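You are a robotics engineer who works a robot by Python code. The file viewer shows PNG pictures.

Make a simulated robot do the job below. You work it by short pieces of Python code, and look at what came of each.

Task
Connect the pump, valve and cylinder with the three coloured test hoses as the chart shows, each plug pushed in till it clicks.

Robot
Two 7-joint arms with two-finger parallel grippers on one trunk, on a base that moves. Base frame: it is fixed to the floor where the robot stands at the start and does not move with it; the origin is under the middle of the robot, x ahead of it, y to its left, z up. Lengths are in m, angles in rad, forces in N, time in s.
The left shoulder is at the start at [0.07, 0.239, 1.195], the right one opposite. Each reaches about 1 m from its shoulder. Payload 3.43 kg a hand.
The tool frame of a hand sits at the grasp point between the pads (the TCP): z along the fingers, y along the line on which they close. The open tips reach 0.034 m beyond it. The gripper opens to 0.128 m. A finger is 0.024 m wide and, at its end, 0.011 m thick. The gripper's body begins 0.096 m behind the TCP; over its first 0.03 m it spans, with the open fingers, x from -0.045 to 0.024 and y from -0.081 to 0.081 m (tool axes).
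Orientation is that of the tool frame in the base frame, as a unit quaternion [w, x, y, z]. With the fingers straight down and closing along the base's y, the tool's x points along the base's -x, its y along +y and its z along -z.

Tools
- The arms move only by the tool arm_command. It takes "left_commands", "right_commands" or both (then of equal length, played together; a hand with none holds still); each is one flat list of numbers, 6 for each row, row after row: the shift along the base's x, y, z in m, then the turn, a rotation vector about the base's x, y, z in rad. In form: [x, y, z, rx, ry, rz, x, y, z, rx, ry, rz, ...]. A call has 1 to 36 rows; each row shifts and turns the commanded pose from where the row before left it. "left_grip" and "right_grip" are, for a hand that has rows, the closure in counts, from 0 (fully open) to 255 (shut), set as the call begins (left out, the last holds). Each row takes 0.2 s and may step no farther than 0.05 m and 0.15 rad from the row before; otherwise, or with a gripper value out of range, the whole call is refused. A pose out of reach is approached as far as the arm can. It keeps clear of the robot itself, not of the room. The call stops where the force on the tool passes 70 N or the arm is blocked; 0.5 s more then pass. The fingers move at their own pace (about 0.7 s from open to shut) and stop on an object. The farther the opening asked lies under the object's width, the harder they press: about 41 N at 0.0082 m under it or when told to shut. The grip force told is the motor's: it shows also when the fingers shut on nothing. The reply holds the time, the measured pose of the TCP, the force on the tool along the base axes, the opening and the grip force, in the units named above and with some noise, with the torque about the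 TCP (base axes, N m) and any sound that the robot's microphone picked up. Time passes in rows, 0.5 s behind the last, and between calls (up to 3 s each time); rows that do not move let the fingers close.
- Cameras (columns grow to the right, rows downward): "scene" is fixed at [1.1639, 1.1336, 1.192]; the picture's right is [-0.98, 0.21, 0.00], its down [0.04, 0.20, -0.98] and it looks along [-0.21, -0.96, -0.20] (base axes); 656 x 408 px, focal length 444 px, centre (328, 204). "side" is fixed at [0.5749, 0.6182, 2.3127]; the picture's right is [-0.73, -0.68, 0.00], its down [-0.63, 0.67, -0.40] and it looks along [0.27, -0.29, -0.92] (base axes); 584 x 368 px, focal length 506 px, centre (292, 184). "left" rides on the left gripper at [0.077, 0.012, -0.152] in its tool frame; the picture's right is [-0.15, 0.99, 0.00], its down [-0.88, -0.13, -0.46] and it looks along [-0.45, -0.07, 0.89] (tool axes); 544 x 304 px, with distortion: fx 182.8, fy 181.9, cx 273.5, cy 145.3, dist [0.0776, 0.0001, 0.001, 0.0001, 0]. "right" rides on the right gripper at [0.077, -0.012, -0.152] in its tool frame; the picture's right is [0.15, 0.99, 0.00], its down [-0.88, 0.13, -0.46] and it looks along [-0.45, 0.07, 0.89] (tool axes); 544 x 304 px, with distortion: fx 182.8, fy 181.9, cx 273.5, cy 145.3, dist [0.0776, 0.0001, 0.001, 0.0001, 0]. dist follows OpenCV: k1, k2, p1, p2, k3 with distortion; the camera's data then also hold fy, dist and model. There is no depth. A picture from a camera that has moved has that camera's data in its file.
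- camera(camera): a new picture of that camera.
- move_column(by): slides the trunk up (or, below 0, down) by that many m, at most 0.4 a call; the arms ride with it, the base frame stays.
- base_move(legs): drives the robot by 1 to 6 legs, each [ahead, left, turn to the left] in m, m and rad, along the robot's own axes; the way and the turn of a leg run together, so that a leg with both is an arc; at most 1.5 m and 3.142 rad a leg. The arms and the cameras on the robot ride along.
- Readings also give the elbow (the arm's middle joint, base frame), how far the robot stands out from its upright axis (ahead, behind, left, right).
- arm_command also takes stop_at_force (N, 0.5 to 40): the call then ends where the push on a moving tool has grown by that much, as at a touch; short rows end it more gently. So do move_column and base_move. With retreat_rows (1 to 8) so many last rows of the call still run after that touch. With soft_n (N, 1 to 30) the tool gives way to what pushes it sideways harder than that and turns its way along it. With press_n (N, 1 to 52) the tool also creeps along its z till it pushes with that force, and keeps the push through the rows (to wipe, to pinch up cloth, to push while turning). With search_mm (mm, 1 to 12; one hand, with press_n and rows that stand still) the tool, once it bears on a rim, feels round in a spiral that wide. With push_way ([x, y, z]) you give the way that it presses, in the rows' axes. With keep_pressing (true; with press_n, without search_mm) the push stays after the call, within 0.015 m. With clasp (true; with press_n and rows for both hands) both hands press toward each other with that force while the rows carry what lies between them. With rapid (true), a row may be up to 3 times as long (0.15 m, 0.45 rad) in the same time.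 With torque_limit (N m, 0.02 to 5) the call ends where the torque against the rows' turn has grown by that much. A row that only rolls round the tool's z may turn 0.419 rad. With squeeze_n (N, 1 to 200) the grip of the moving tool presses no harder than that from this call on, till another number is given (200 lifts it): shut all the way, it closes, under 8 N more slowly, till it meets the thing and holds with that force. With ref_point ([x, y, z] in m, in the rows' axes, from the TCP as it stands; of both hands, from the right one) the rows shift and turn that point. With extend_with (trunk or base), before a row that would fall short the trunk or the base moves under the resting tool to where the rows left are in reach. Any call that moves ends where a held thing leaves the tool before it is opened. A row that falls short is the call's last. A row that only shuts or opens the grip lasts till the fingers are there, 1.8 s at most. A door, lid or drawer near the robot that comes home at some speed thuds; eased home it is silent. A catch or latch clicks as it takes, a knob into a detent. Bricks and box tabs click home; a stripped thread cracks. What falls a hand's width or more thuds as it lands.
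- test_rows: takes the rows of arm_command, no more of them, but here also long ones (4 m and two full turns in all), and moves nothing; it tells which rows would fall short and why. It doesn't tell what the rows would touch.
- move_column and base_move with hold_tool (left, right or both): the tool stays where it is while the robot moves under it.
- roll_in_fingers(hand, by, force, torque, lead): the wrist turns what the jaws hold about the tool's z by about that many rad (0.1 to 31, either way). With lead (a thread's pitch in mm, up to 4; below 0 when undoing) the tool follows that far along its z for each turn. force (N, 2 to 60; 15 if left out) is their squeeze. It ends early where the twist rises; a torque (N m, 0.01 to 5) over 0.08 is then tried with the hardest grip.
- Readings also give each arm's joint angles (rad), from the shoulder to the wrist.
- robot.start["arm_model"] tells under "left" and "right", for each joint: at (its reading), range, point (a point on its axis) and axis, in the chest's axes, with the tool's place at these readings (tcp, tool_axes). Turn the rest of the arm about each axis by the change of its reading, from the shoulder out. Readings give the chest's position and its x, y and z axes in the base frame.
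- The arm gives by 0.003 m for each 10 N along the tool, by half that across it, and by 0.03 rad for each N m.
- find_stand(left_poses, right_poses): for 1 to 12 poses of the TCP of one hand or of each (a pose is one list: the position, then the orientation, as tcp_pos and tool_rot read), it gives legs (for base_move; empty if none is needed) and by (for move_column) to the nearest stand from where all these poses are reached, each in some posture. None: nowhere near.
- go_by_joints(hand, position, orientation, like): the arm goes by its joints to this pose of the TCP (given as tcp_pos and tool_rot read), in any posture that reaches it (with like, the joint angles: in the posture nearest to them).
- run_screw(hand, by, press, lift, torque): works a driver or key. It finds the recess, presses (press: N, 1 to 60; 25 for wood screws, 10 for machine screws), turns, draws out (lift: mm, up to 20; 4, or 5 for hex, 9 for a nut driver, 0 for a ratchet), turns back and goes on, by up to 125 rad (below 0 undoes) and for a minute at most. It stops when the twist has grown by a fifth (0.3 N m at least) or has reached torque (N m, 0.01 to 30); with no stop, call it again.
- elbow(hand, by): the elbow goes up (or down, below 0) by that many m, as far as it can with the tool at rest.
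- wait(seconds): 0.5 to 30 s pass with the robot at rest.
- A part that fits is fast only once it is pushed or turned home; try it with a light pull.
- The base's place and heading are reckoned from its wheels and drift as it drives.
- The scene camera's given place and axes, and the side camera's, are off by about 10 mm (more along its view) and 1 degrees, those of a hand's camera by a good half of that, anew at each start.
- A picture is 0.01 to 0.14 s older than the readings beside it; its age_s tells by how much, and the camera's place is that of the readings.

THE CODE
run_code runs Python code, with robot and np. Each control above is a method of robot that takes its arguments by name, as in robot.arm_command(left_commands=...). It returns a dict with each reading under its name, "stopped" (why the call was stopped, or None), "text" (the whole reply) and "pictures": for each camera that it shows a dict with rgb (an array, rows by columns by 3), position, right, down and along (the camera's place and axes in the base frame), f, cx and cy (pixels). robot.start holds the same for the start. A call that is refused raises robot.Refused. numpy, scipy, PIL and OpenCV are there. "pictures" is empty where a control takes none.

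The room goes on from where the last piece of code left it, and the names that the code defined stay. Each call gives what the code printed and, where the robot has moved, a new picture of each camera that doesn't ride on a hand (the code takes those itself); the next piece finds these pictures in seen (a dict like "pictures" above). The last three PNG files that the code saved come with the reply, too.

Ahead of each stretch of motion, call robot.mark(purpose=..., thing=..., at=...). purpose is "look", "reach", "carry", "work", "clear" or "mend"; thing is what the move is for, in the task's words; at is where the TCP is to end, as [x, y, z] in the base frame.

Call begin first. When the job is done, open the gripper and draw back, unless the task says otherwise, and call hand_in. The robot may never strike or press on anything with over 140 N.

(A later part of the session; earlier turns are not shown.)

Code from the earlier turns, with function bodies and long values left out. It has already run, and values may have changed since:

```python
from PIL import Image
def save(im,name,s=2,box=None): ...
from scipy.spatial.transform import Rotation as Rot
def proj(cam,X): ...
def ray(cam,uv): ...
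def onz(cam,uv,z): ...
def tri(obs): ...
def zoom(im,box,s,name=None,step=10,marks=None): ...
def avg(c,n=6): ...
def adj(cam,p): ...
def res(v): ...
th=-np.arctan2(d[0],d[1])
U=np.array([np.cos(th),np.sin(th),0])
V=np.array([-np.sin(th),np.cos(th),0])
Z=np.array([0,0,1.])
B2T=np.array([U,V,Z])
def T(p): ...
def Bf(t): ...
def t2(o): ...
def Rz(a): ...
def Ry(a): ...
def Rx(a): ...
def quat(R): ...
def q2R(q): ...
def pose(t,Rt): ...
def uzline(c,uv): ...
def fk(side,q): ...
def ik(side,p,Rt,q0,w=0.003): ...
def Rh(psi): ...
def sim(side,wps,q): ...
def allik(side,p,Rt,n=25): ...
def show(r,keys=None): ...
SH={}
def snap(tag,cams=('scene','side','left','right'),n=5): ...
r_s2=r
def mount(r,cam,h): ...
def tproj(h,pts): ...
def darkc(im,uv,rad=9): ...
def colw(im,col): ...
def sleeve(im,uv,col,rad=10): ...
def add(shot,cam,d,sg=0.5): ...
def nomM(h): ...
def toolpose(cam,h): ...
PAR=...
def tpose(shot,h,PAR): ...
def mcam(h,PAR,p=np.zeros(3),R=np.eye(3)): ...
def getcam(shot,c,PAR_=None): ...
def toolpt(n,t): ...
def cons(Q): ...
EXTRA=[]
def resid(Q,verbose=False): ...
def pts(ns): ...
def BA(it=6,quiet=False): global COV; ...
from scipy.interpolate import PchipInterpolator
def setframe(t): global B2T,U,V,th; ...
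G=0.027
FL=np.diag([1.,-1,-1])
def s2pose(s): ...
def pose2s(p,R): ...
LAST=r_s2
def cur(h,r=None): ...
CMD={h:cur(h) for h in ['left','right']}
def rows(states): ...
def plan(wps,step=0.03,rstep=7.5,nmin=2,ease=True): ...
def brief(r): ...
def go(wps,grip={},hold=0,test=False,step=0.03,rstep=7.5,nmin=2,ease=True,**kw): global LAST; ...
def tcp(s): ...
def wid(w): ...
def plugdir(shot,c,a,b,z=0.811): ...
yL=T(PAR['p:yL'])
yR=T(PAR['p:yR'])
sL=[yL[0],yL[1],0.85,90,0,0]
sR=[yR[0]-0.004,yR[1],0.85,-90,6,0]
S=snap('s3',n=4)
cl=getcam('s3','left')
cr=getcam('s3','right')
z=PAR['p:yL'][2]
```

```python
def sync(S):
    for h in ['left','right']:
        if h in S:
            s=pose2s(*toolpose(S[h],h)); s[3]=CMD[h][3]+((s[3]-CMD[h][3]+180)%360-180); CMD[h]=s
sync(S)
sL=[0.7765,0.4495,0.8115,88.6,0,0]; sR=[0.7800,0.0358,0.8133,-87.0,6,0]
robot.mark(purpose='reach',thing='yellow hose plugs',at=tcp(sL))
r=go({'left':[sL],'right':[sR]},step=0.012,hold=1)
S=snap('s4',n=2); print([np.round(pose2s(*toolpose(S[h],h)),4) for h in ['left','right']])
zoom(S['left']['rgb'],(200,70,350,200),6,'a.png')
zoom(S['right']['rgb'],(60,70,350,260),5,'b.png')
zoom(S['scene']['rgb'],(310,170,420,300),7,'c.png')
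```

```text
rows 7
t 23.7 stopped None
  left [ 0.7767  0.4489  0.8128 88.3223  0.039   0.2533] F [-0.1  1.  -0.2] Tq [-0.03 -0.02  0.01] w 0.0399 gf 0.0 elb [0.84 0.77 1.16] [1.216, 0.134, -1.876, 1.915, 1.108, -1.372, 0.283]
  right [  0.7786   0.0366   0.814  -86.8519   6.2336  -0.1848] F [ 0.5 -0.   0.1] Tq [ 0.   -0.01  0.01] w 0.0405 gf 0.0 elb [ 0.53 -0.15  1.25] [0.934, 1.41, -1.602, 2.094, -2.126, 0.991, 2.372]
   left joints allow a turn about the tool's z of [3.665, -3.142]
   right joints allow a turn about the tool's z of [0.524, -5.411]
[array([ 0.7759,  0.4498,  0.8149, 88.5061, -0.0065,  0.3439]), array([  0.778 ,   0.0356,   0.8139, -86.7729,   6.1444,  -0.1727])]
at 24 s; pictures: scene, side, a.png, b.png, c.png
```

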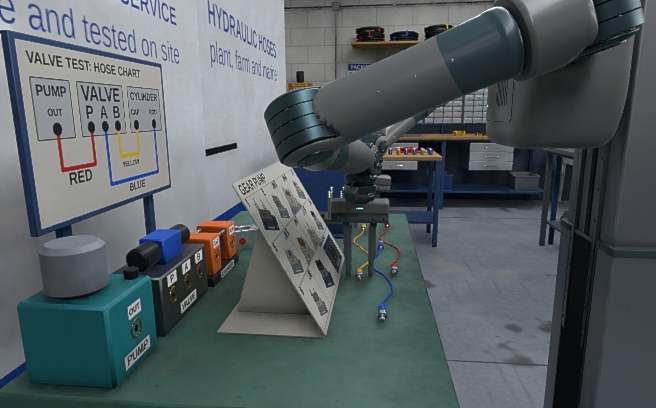

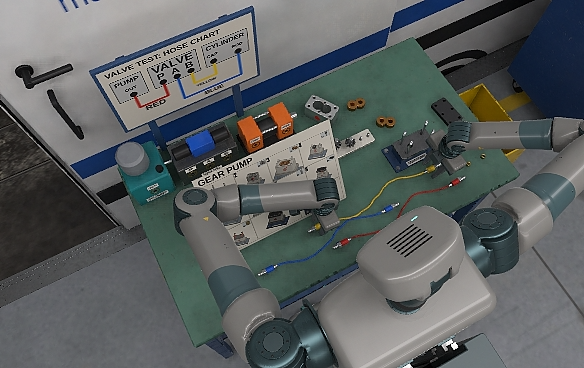

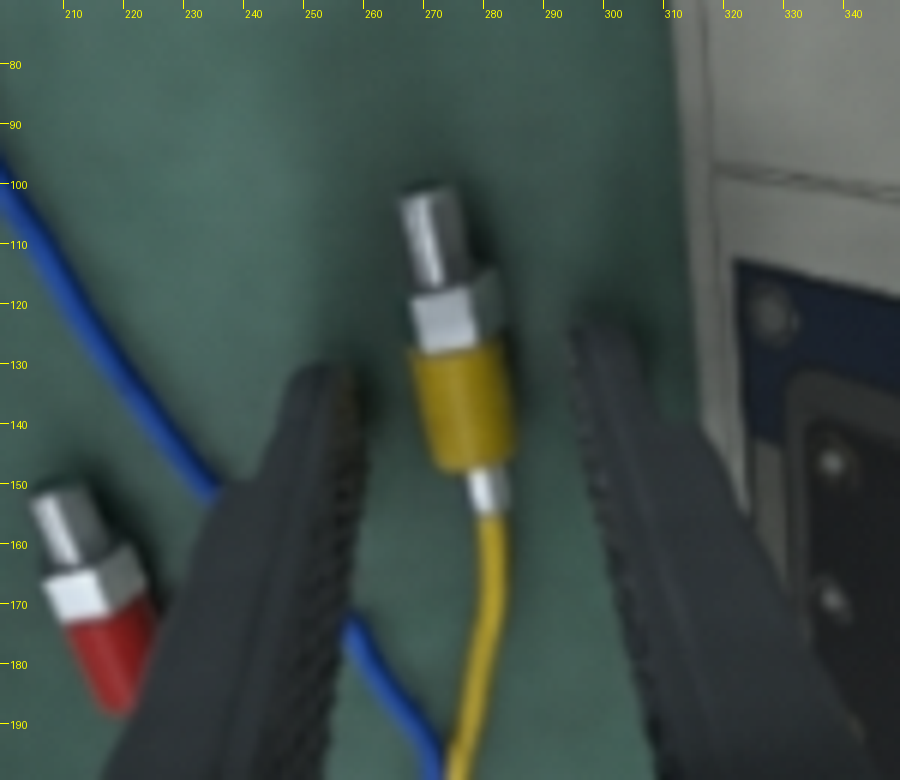

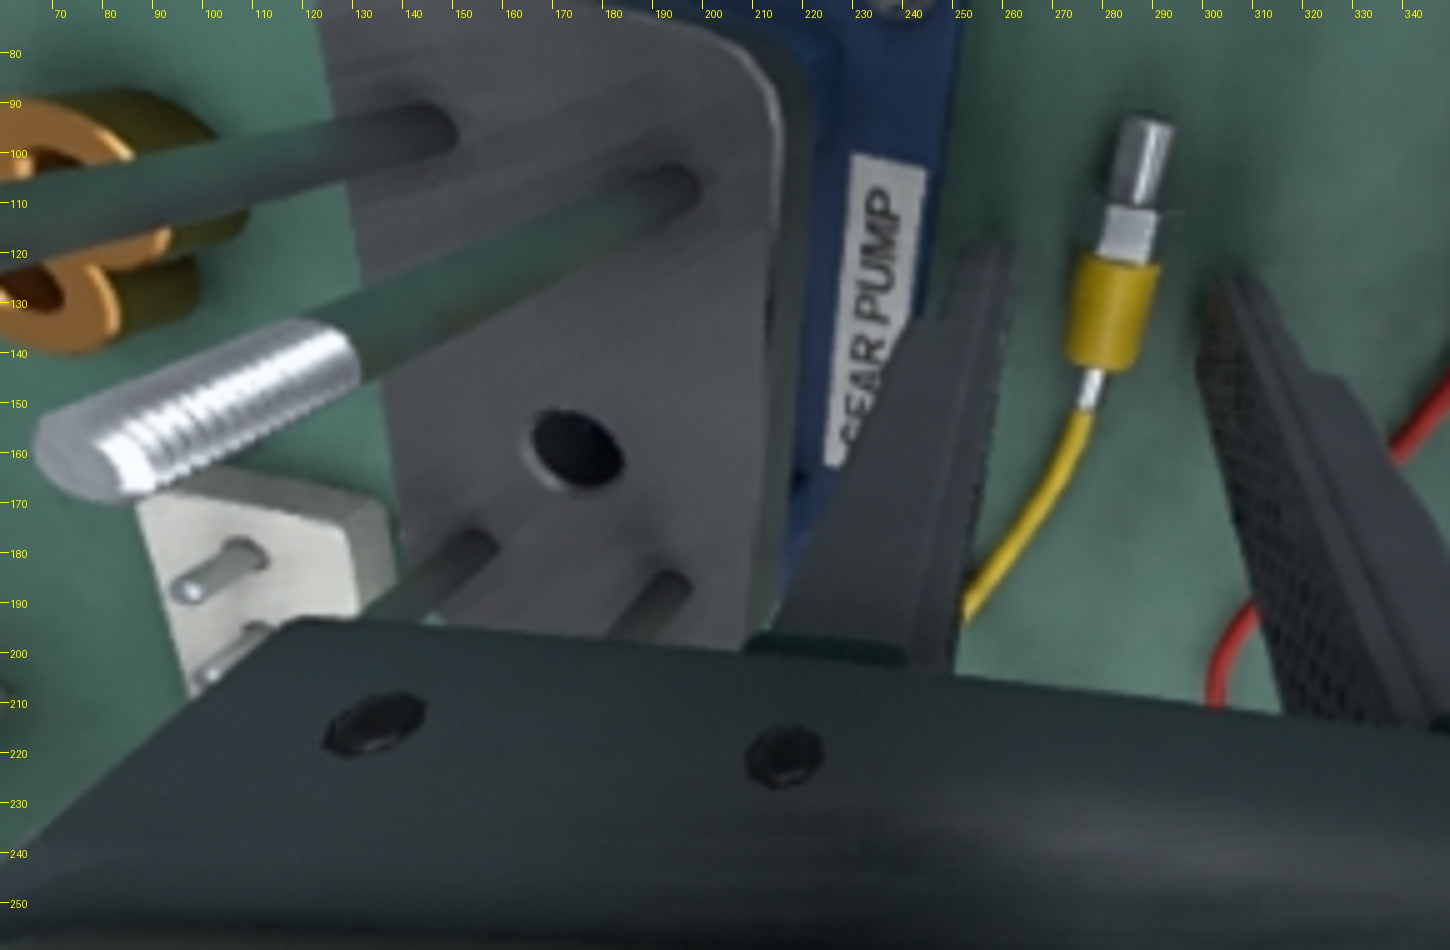

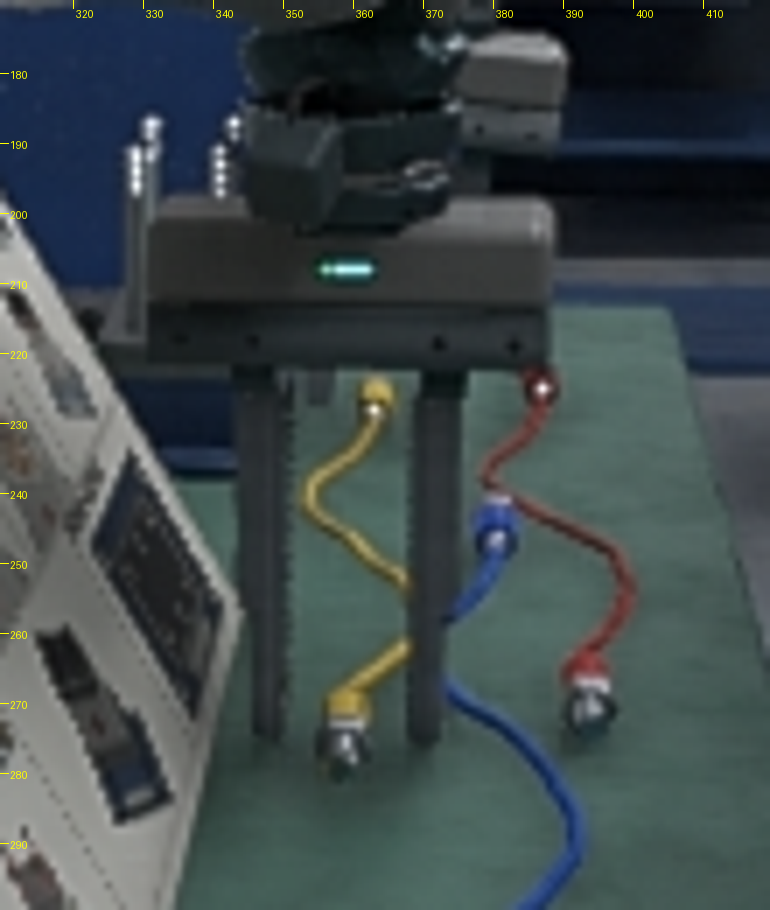

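```python
sL=CMD['left']+[0,0,-0.0015,0,0,0]; sR=CMD['right']+[0.001,0,-0.0007,0,0,0]
r=go({'left':[sL],'right':[sR]},grip={'left':255,'right':255},nmin=1,ease=False,hold=3)
S=snap('s5',n=2); print([np.round(pose2s(*toolpose(S[h],h)),4) for h in ['left','right']])
a=zoom(S['left']['rgb'],(235,85,315,175),9); b=zoom(S['right']['rgb'],(240,80,320,170),9)
Image.fromarray(np.hstack([np.array(a),np.array(b)])).save('a.png')
zoom(S['scene']['rgb'],(330,210,400,300),9,'c.png')
```

```text
rows 4
t 24.5 stopped None
  left [ 0.7767  0.4488  0.8125 88.3222  0.1325  0.187 ] F [-0.4 -0.1  1.1] Tq [0.07 0.02 0.03] w 0.0151 gf 40.6 elb [0.84 0.77 1.16] [1.215, 0.133, -1.876, 1.909, 1.112, -1.372, 0.279]
  right [  0.7802   0.0373   0.8151 -86.8559   6.1431  -0.1144] F [-0.9 -0.6  0.1] Tq [-0.01  0.03 -0.05] w 0.015 gf 40.8 elb [ 0.53 -0.15  1.25] [0.934, 1.407, -1.6, 2.091, -2.122, 0.993, 2.368]
   left_mean force [-0.64, -0.13, 1.81]
   right_mean force [-0.22, 0.0, 0.53]
   left joints allow a turn about the tool's z of [3.665, -3.142]
   right joints allow a turn about the tool's z of [0.524, -5.411]
[array([ 0.7766,  0.4484,  0.8126, 88.4062,  0.1789,  0.2052]), array([  0.7801,   0.0361,   0.815 , -86.7878,   6.1615,  -0.1591])]
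at 25 s; pictures: scene, side, a.png, c.png
```

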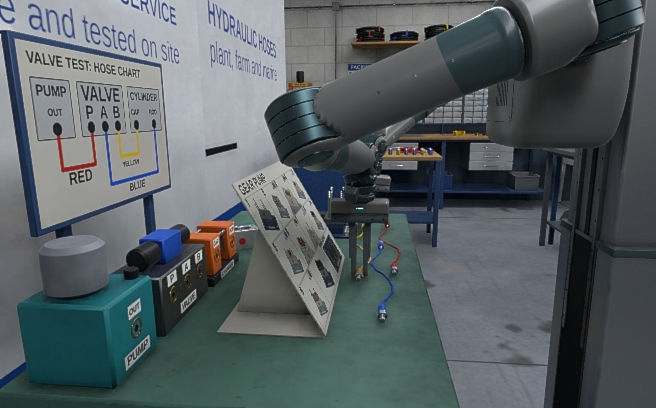

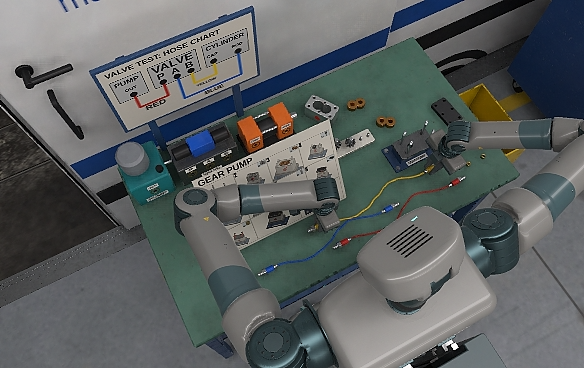

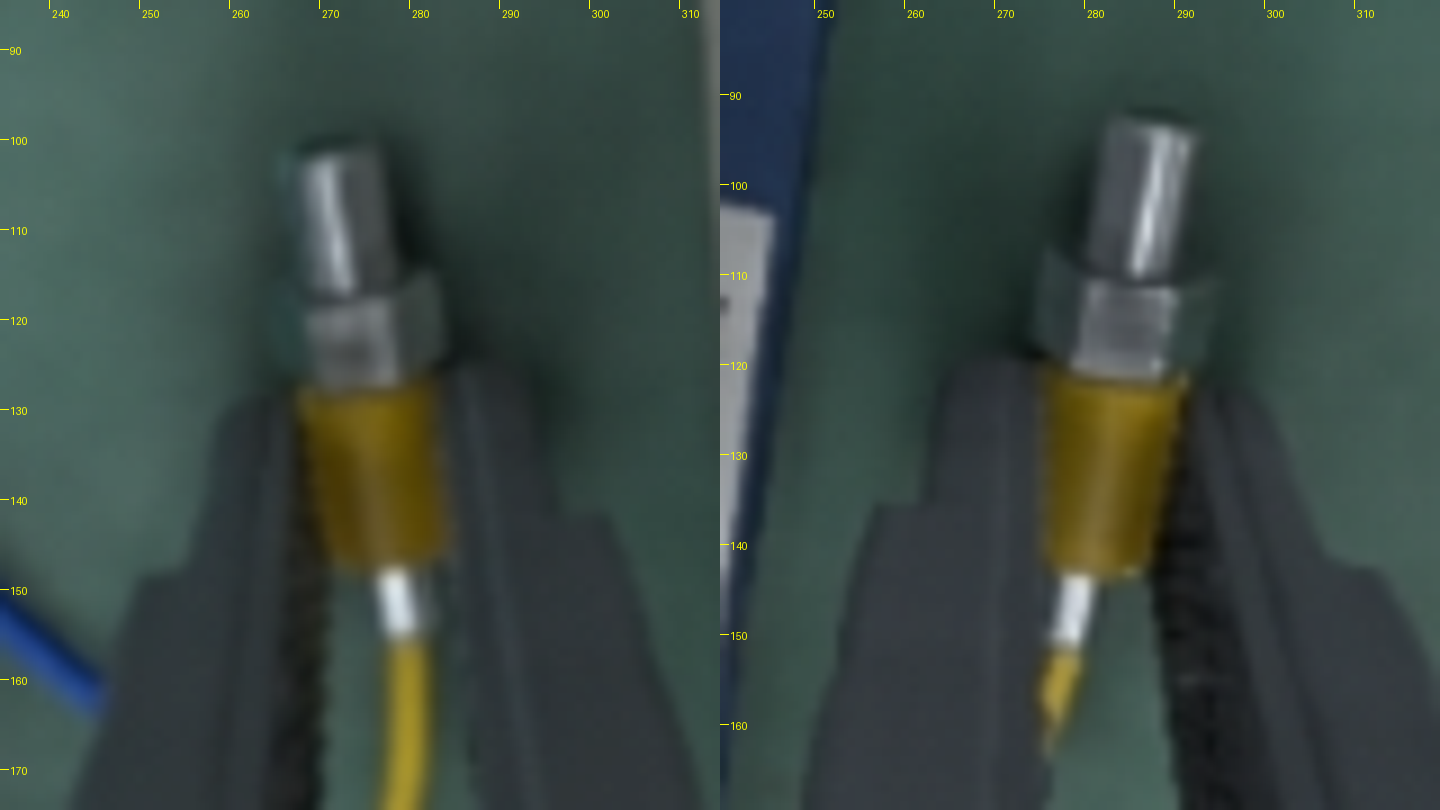

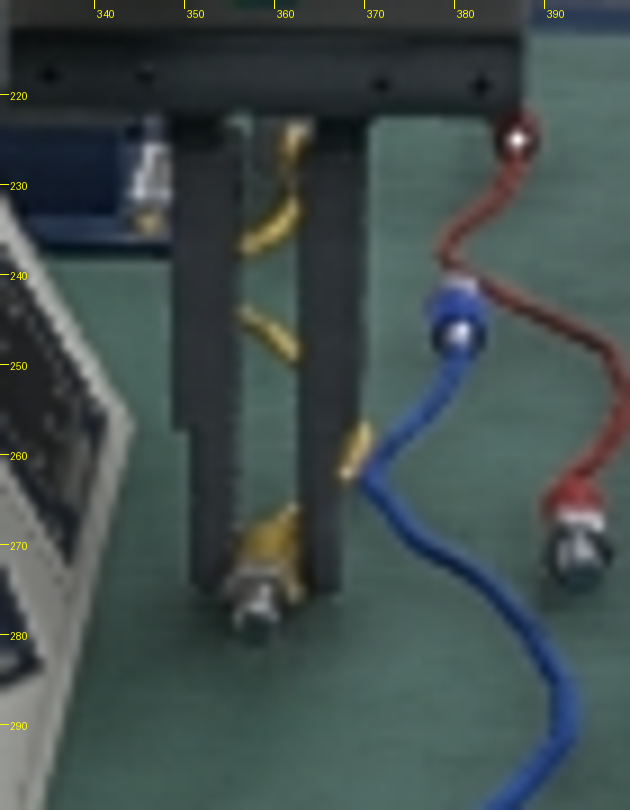

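```python
wp={'left':[[0.772,0.448,0.92,84,0,0],[0.80,0.52,1.08,48,0,0],[0.93,0.60,1.18,0,0,0]],
    'right':[[0.765,0.055,0.92,-83,4,0],[0.80,0.21,1.08,-48,0,0],[0.93,0.375,1.18,0,0,0]]}
st=go(wp,test=True)
robot.mark(purpose='carry',thing='yellow hose',at=tcp(wp['left'][-1]))
r=go(wp)
S=snap('s6',n=3)
save(np.vstack([S['left']['rgb'],S['right']['rgb']]),'hands.png',2.5)
zoom(S['scene']['rgb'],(120,0,400,260),4,'c.png',step=20)
```

```text
rows 21
every row is in reach
rows 21
t 30.0 stopped None
  left [ 0.9302  0.5996  1.1819 -0.0196  0.1382  0.6015] F [ 0.3 -1.  -1.2] Tq [-0.02  0.    0.  ] w 0.0151 gf 40.8 elb [0.84 0.92 1.38] [1.723, 0.483, -1.403, 1.843, 1.772, -1.763, -1.751]
  right [ 0.9298  0.3776  1.181   0.0944 -0.1133 -0.0175] F [-0.4 -0.3 -0.6] Tq [-0.01  0.02  0.01] w 0.015 gf 41.2 elb [0.82 0.06 1.37] [1.73, 0.572, -1.408, 1.888, -1.37, 1.761, 1.344]
   left joints allow a turn about the tool's z of [1.222, -4.887]
   right joints allow a turn about the tool's z of [1.745, -4.363]
at 30 s; pictures: scene, side, hands.png, c.png
```

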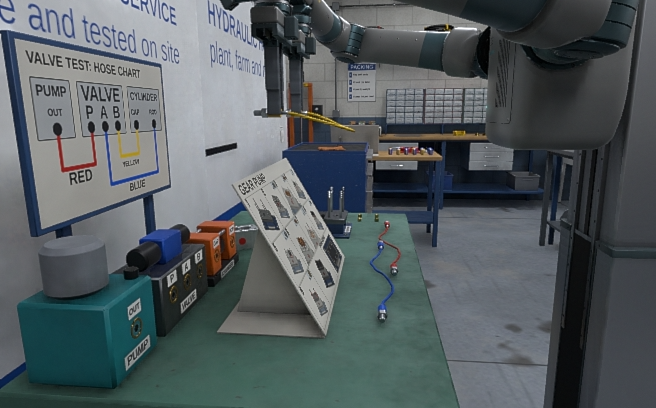

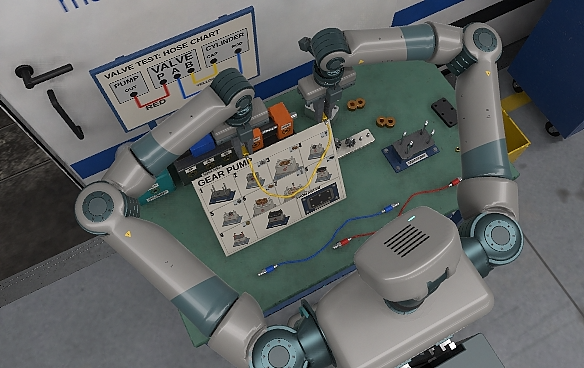

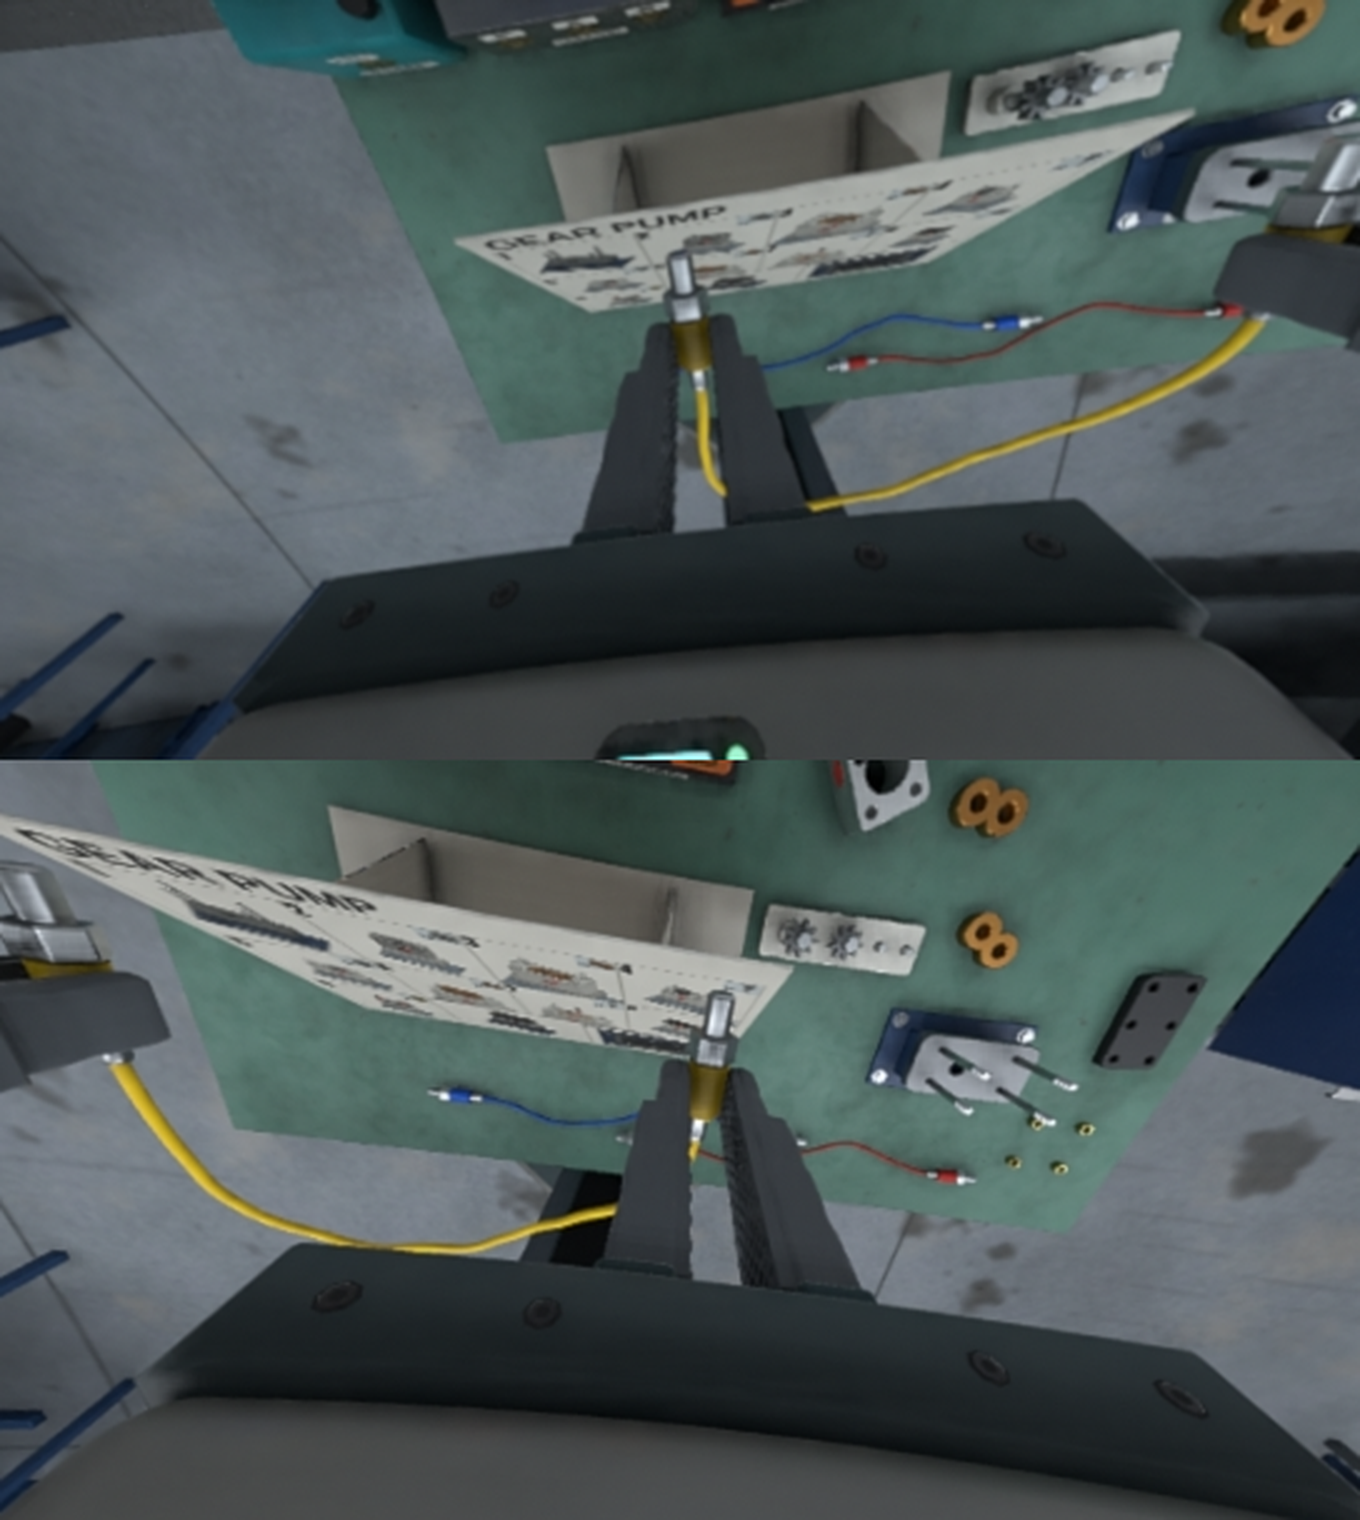

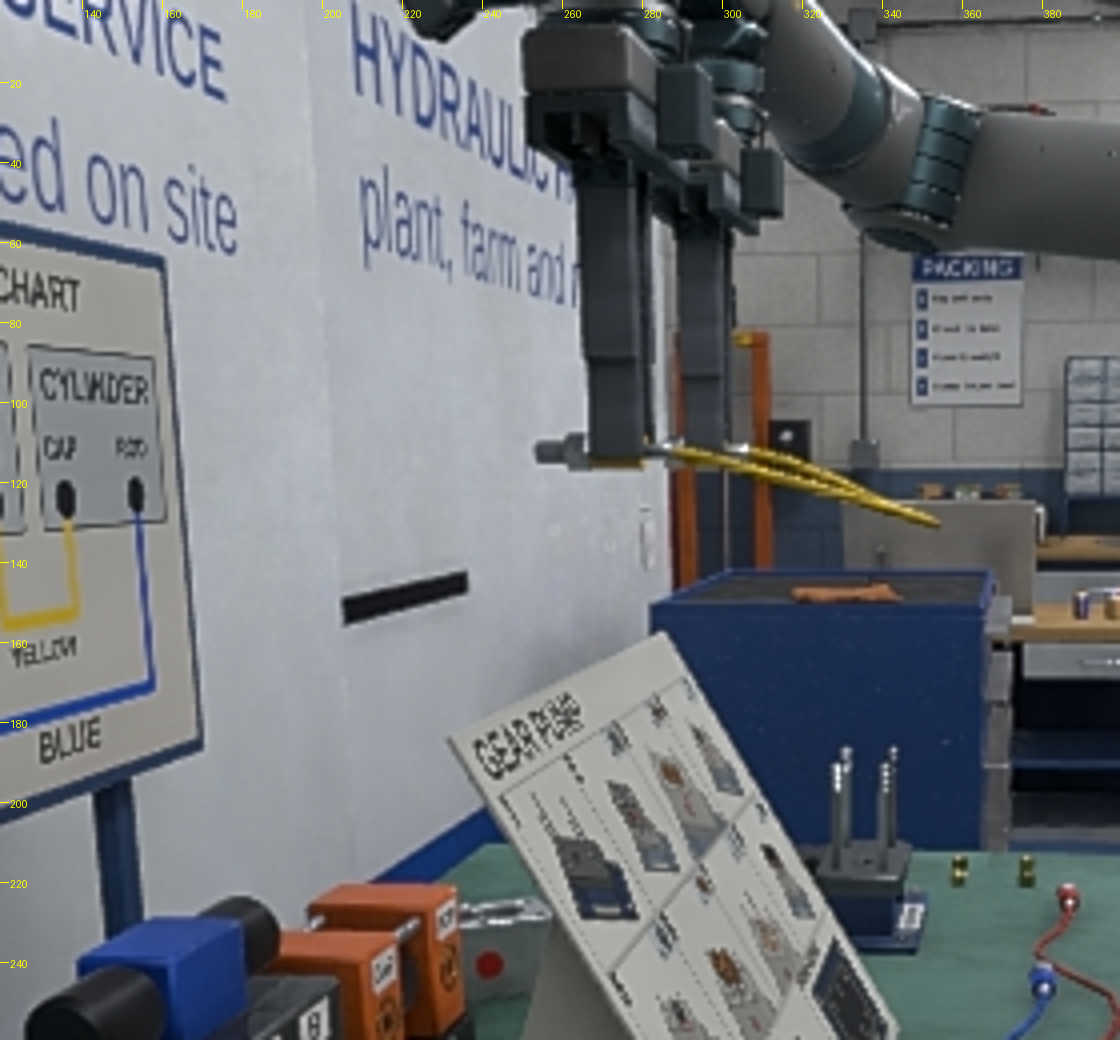

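```python
S=SH['s6']
zoom(S['left']['rgb'],(110,0,330,130),8,'a.png',marks=proj(getcam('s6','left'),[PAR['p:'+k] for k in ['OUT','P','A','B','cTL','cBL','pcap']]))
zoom(S['left']['rgb'],(320,0,544,160),7,'b.png',marks=proj(getcam('s6','left'),[PAR['p:'+k] for k in ['cTR','cBR','KFL','KBL','KBR','H','rL','bR']]))
zoom(S['right']['rgb'],(240,0,460,190),7,'c.png',marks=proj(getcam('s6','right'),[PAR['p:'+k] for k in ['cTR','KFL','KBL','KBR','H','rR','N1','N2','N3','N4']]))
```

```text
at 30 s; pictures: a.png, b.png, c.png
```

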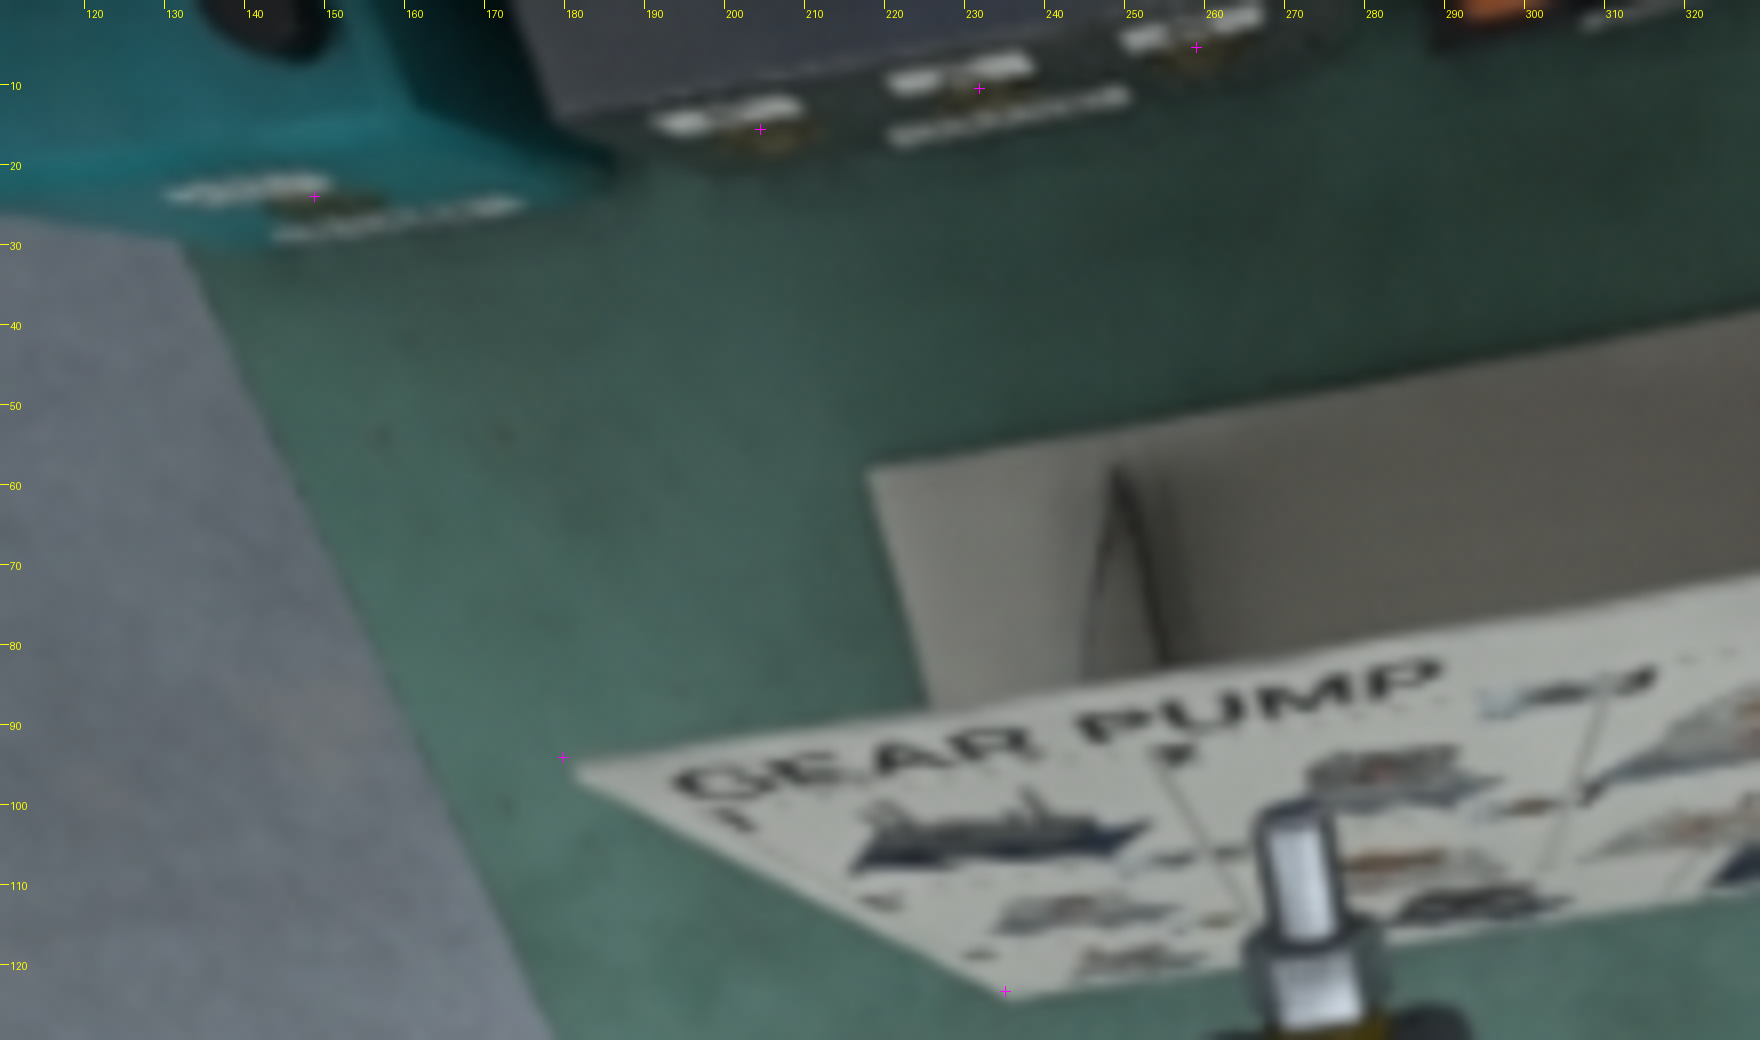

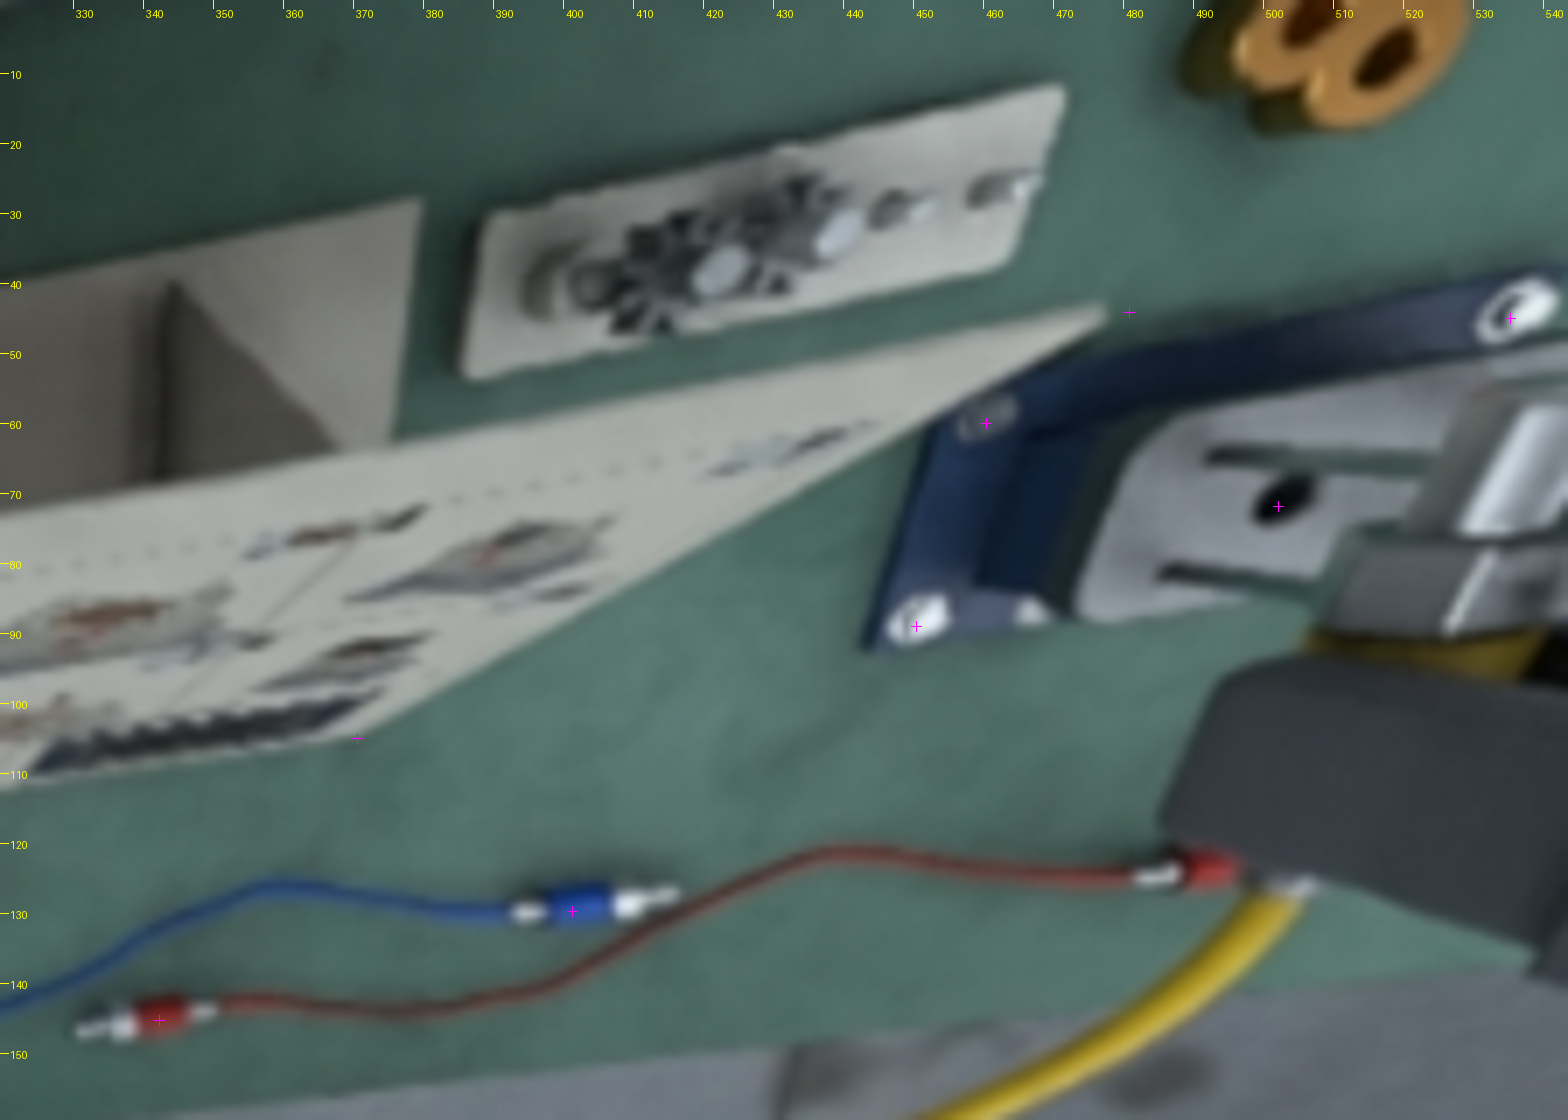

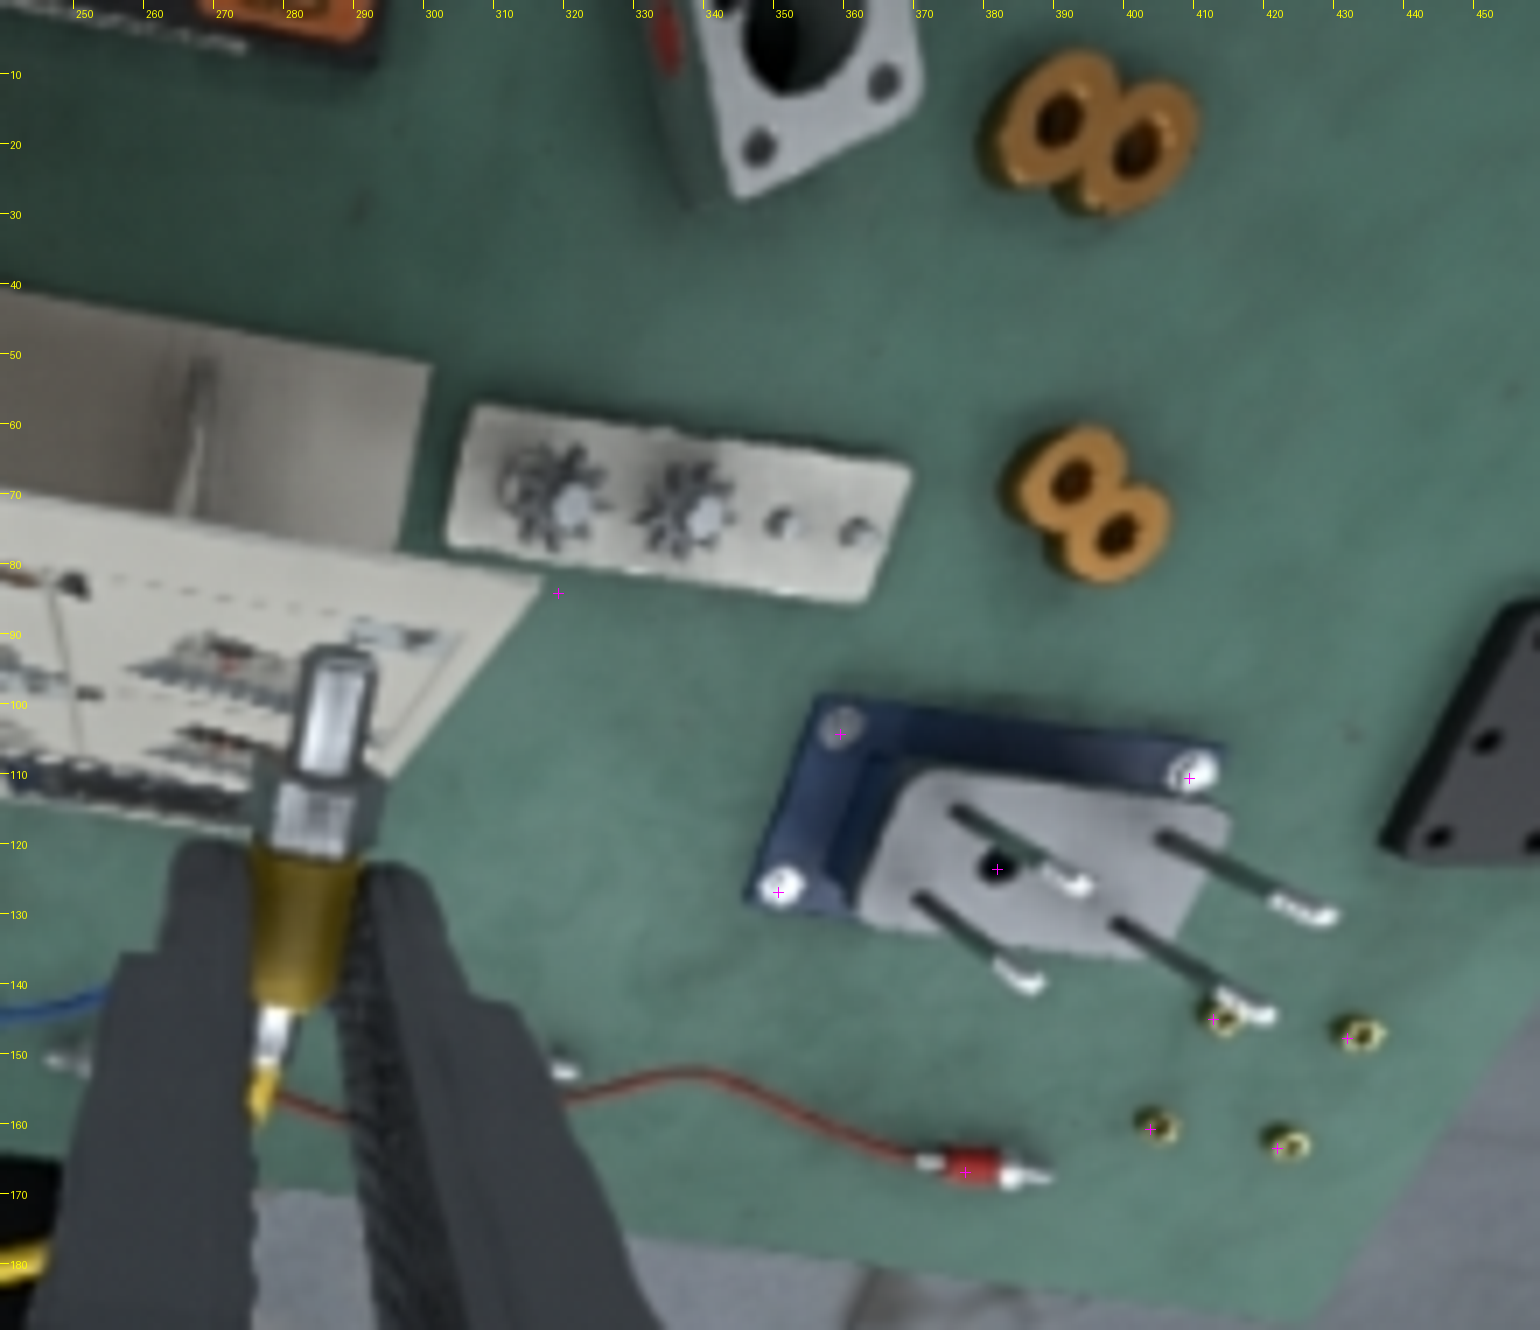

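```python
add('s6','left',dict(OUT=(150,24.6),P=(205.8,16.2),A=(232.5,11),B=(259.3,6),cTL=(181.2,95.5),cBL=(235.5,124.3),fBL=(217.6,57.8),fBR=(380,27.5),cTR=(477.5,43.5),cBR=(370.3,104.8),KFL=(450.8,87.8),KBL=(460.3,59),KBR=(536.5,43.8),H=(503,70.8),rL=(342.3,144.3),bR=(402.5,128.8)),0.6)
add('s6','right',dict(fBR=(301.3,51.6),cTR=(317,82.5),KFL=(351.2,126),KBL=(359.5,103.2),KBR=(410,109.8),H=(381.8,123.2),rR=(378,166),N1=(433.3,147),N3=(423,162.6),N4=(404.5,160.2),fBL=(131.2,18),bL=(183.1,133.6)),0.6)
add('s0','scene',dict(fBL=(216.4,331.5)))
def plane_con(Q):
    p=np.array([T(Q['p:'+k]) for k in ['OUT','P','A','B','CAP','ROD']]); A=np.c_[np.ones(6),p[:,1]]
    return list((p[:,0]-A@np.linalg.lstsq(A,p[:,0],rcond=None)[0])/0.0004)+[(p[1,1]-2*p[2,1]+p[3,1])/0.0003]
EXTRA.append(plane_con)
BA(); pts(['OUT','P','A','B','CAP','ROD','cTL','cTR','fBL','fBR','bL','bR','rL','rR'])
for h in ['left','right']: print(h,np.round(pose2s(*tpose('s6',h,PAR)),4))
print('gussets',T(onz(getcam('s6','left'),(249,57.5),0.806)),T(onz(getcam('s6','left'),(344.5,39.5),0.806)))
def plugpts(x0=0,y0=0,z0=0.0285,yaw=0,pitch=0):
    d=Rz(yaw)@Ry(pitch)@[1,0,0]; return np.array([[x0,y0,z0]+d*s for s in (0.040,0.024,0.0125,-0.0125,-0.024)])
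a=zoom(S['left']['rgb'],(250,90,300,165),12,marks=proj(mcam('left',PAR),plugpts(0.002,0,0.0285))); b=zoom(S['right']['rgb'],(258,85,308,160),12,marks=proj(mcam('right',PAR),plugpts(0.002,0,0.0305)))
Image.fromarray(np.hstack([np.array(a),np.array(b)])).save('a.png')
p,R=tpose('s6','left',PAR)
zoom(S['scene']['rgb'],(240,90,320,130),16,'b.png',marks=proj(getcam('s6','scene'),np.vstack([plugpts(0.002),[[0.0116,-0.018,0.034],[-0.0116,-0.018,0.034]]])@R.T+p))
```

```text
big s0 side SFL [ 0.8 -1.2]
rms 0.5240615483490931
scene [-0.0222  0.0086 -0.0142  0.0017 -0.0064  0.0145] +- [0.0017 0.0025 0.0018 0.0015 0.002  0.0017]
side [ 0.0033 -0.0079 -0.0111  0.0007 -0.0001  0.0316] +- [0.006  0.0056 0.0041 0.0037 0.0038 0.0021]
left [ 0.0082 -0.0012 -0.003   0.0073 -0.0031  0.0083] +- [0.0006 0.0002 0.0009 0.001  0.0016 0.0014]
right [-0.004  -0.006   0.0055  0.0084  0.0026  0.0002] +- [0.0005 0.0003 0.0009 0.0011 0.0017 0.0015]
pre [0.0079 0.0096 0.0189] +- [0.0014 0.001  0.0027]
tool [ 0.0116  0.0643  0.0339  0.0219 -0.1045  0.0292  0.053 ] +- [0.0003 0.0003 0.0005 0.0007 0.0009 0.0003 0.0005]
e:s0:right [ 0.0001 -0.0004  0.0001 -0.0007 -0.0001 -0.0006] +- [0.0006 0.0005 0.0005 0.0014 0.0014 0.0014]
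e:s0:left [ 0.      0.0002 -0.0002  0.0005  0.0007  0.    ] +- [0.0006 0.0006 0.0006 0.0012 0.0014 0.0013]
e:s1:left [ 0.0001  0.0002 -0.0002  0.0003  0.0008  0.0005] +- [0.0006 0.0006 0.0006 0.0014 0.0013 0.0013]
e:s1:right [-0.0001  0.0001 -0.0002 -0.0005  0.0008  0.0009] +- [0.0006 0.0006 0.0006 0.0014 0.0013 0.0013]
e:s2:left [ 0.     -0.0003  0.0001 -0.0008  0.0002  0.0006] +- [0.0005 0.0005 0.0005 0.0013 0.0014 0.0014]
e:s2:right [ 0.0001 -0.0001 -0.0002 -0.0005 -0.0002  0.0006] +- [0.0005 0.0005 0.0005 0.0014 0.0014 0.0014]
e:s3:left [ 0.0005 -0.0001 -0.0001 -0.     -0.0002  0.    ] +- [0.0005 0.0005 0.0006 0.0015 0.0015 0.0015]
e:s3:right [-0.0002  0.0003  0.0002 -0.0004 -0.0004  0.0003] +- [0.0005 0.0005 0.0005 0.0014 0.0015 0.0014]
e:s6:left [-0.      0.0002  0.0001  0.0004  0.0004 -0.0011] +- [0.0005 0.0005 0.0005 0.0012 0.0013 0.0013]
e:s6:right [-0.0005 -0.0001  0.0003  0.0004  0.0007 -0.001 ] +- [0.0005 0.0005 0.0005 0.0013 0.0013 0.0013]
OUT [1.0964 0.8548 0.8611] [0.0011 0.0014 0.0014]
P [1.0968 0.7293 0.8611] [0.001  0.0012 0.0014]
A [1.0971 0.6694 0.8612] [0.0009 0.0009 0.0014]
B [1.0972 0.6095 0.8612] [0.0009 0.0011 0.0014]
CAP [1.0976 0.5102 0.8612] [0.001  0.0019 0.0014]
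ROD [1.0981 0.3997 0.8612] [0.0012 0.002  0.0014]
cTL [0.9736 0.7451 1.0642] [0.0009 0.0012 0.0012]
cTR [0.972  0.3247 1.0633] [0.0007 0.0008 0.0012]
fBL [1.015  0.745  0.8006] [0.001  0.0013 0.0015]
fBR [1.0141 0.3253 0.8026] [0.0012 0.0023 0.0065]
bL [0.727  0.6478 0.8112] [0.0012 0.0014 0.001 ]
bR [0.7269 0.2299 0.8111] [0.0008 0.0007 0.001 ]
rL [0.6971 0.4067 0.8112] [0.0009 0.0008 0.001 ]
rR [ 0.7053 -0.0089  0.8113] [0.0007 0.0007 0.001 ]
left [0.9313 0.5989 1.1811 0.0243 0.0513 0.5308]
right [ 0.9313  0.3759  1.1826  0.0892 -0.0209 -0.0985]
gussets [1.00476349 0.6607159  0.806     ] [1.00472481 0.40967109 0.806     ]
at 30 s; pictures: a.png, b.png
```

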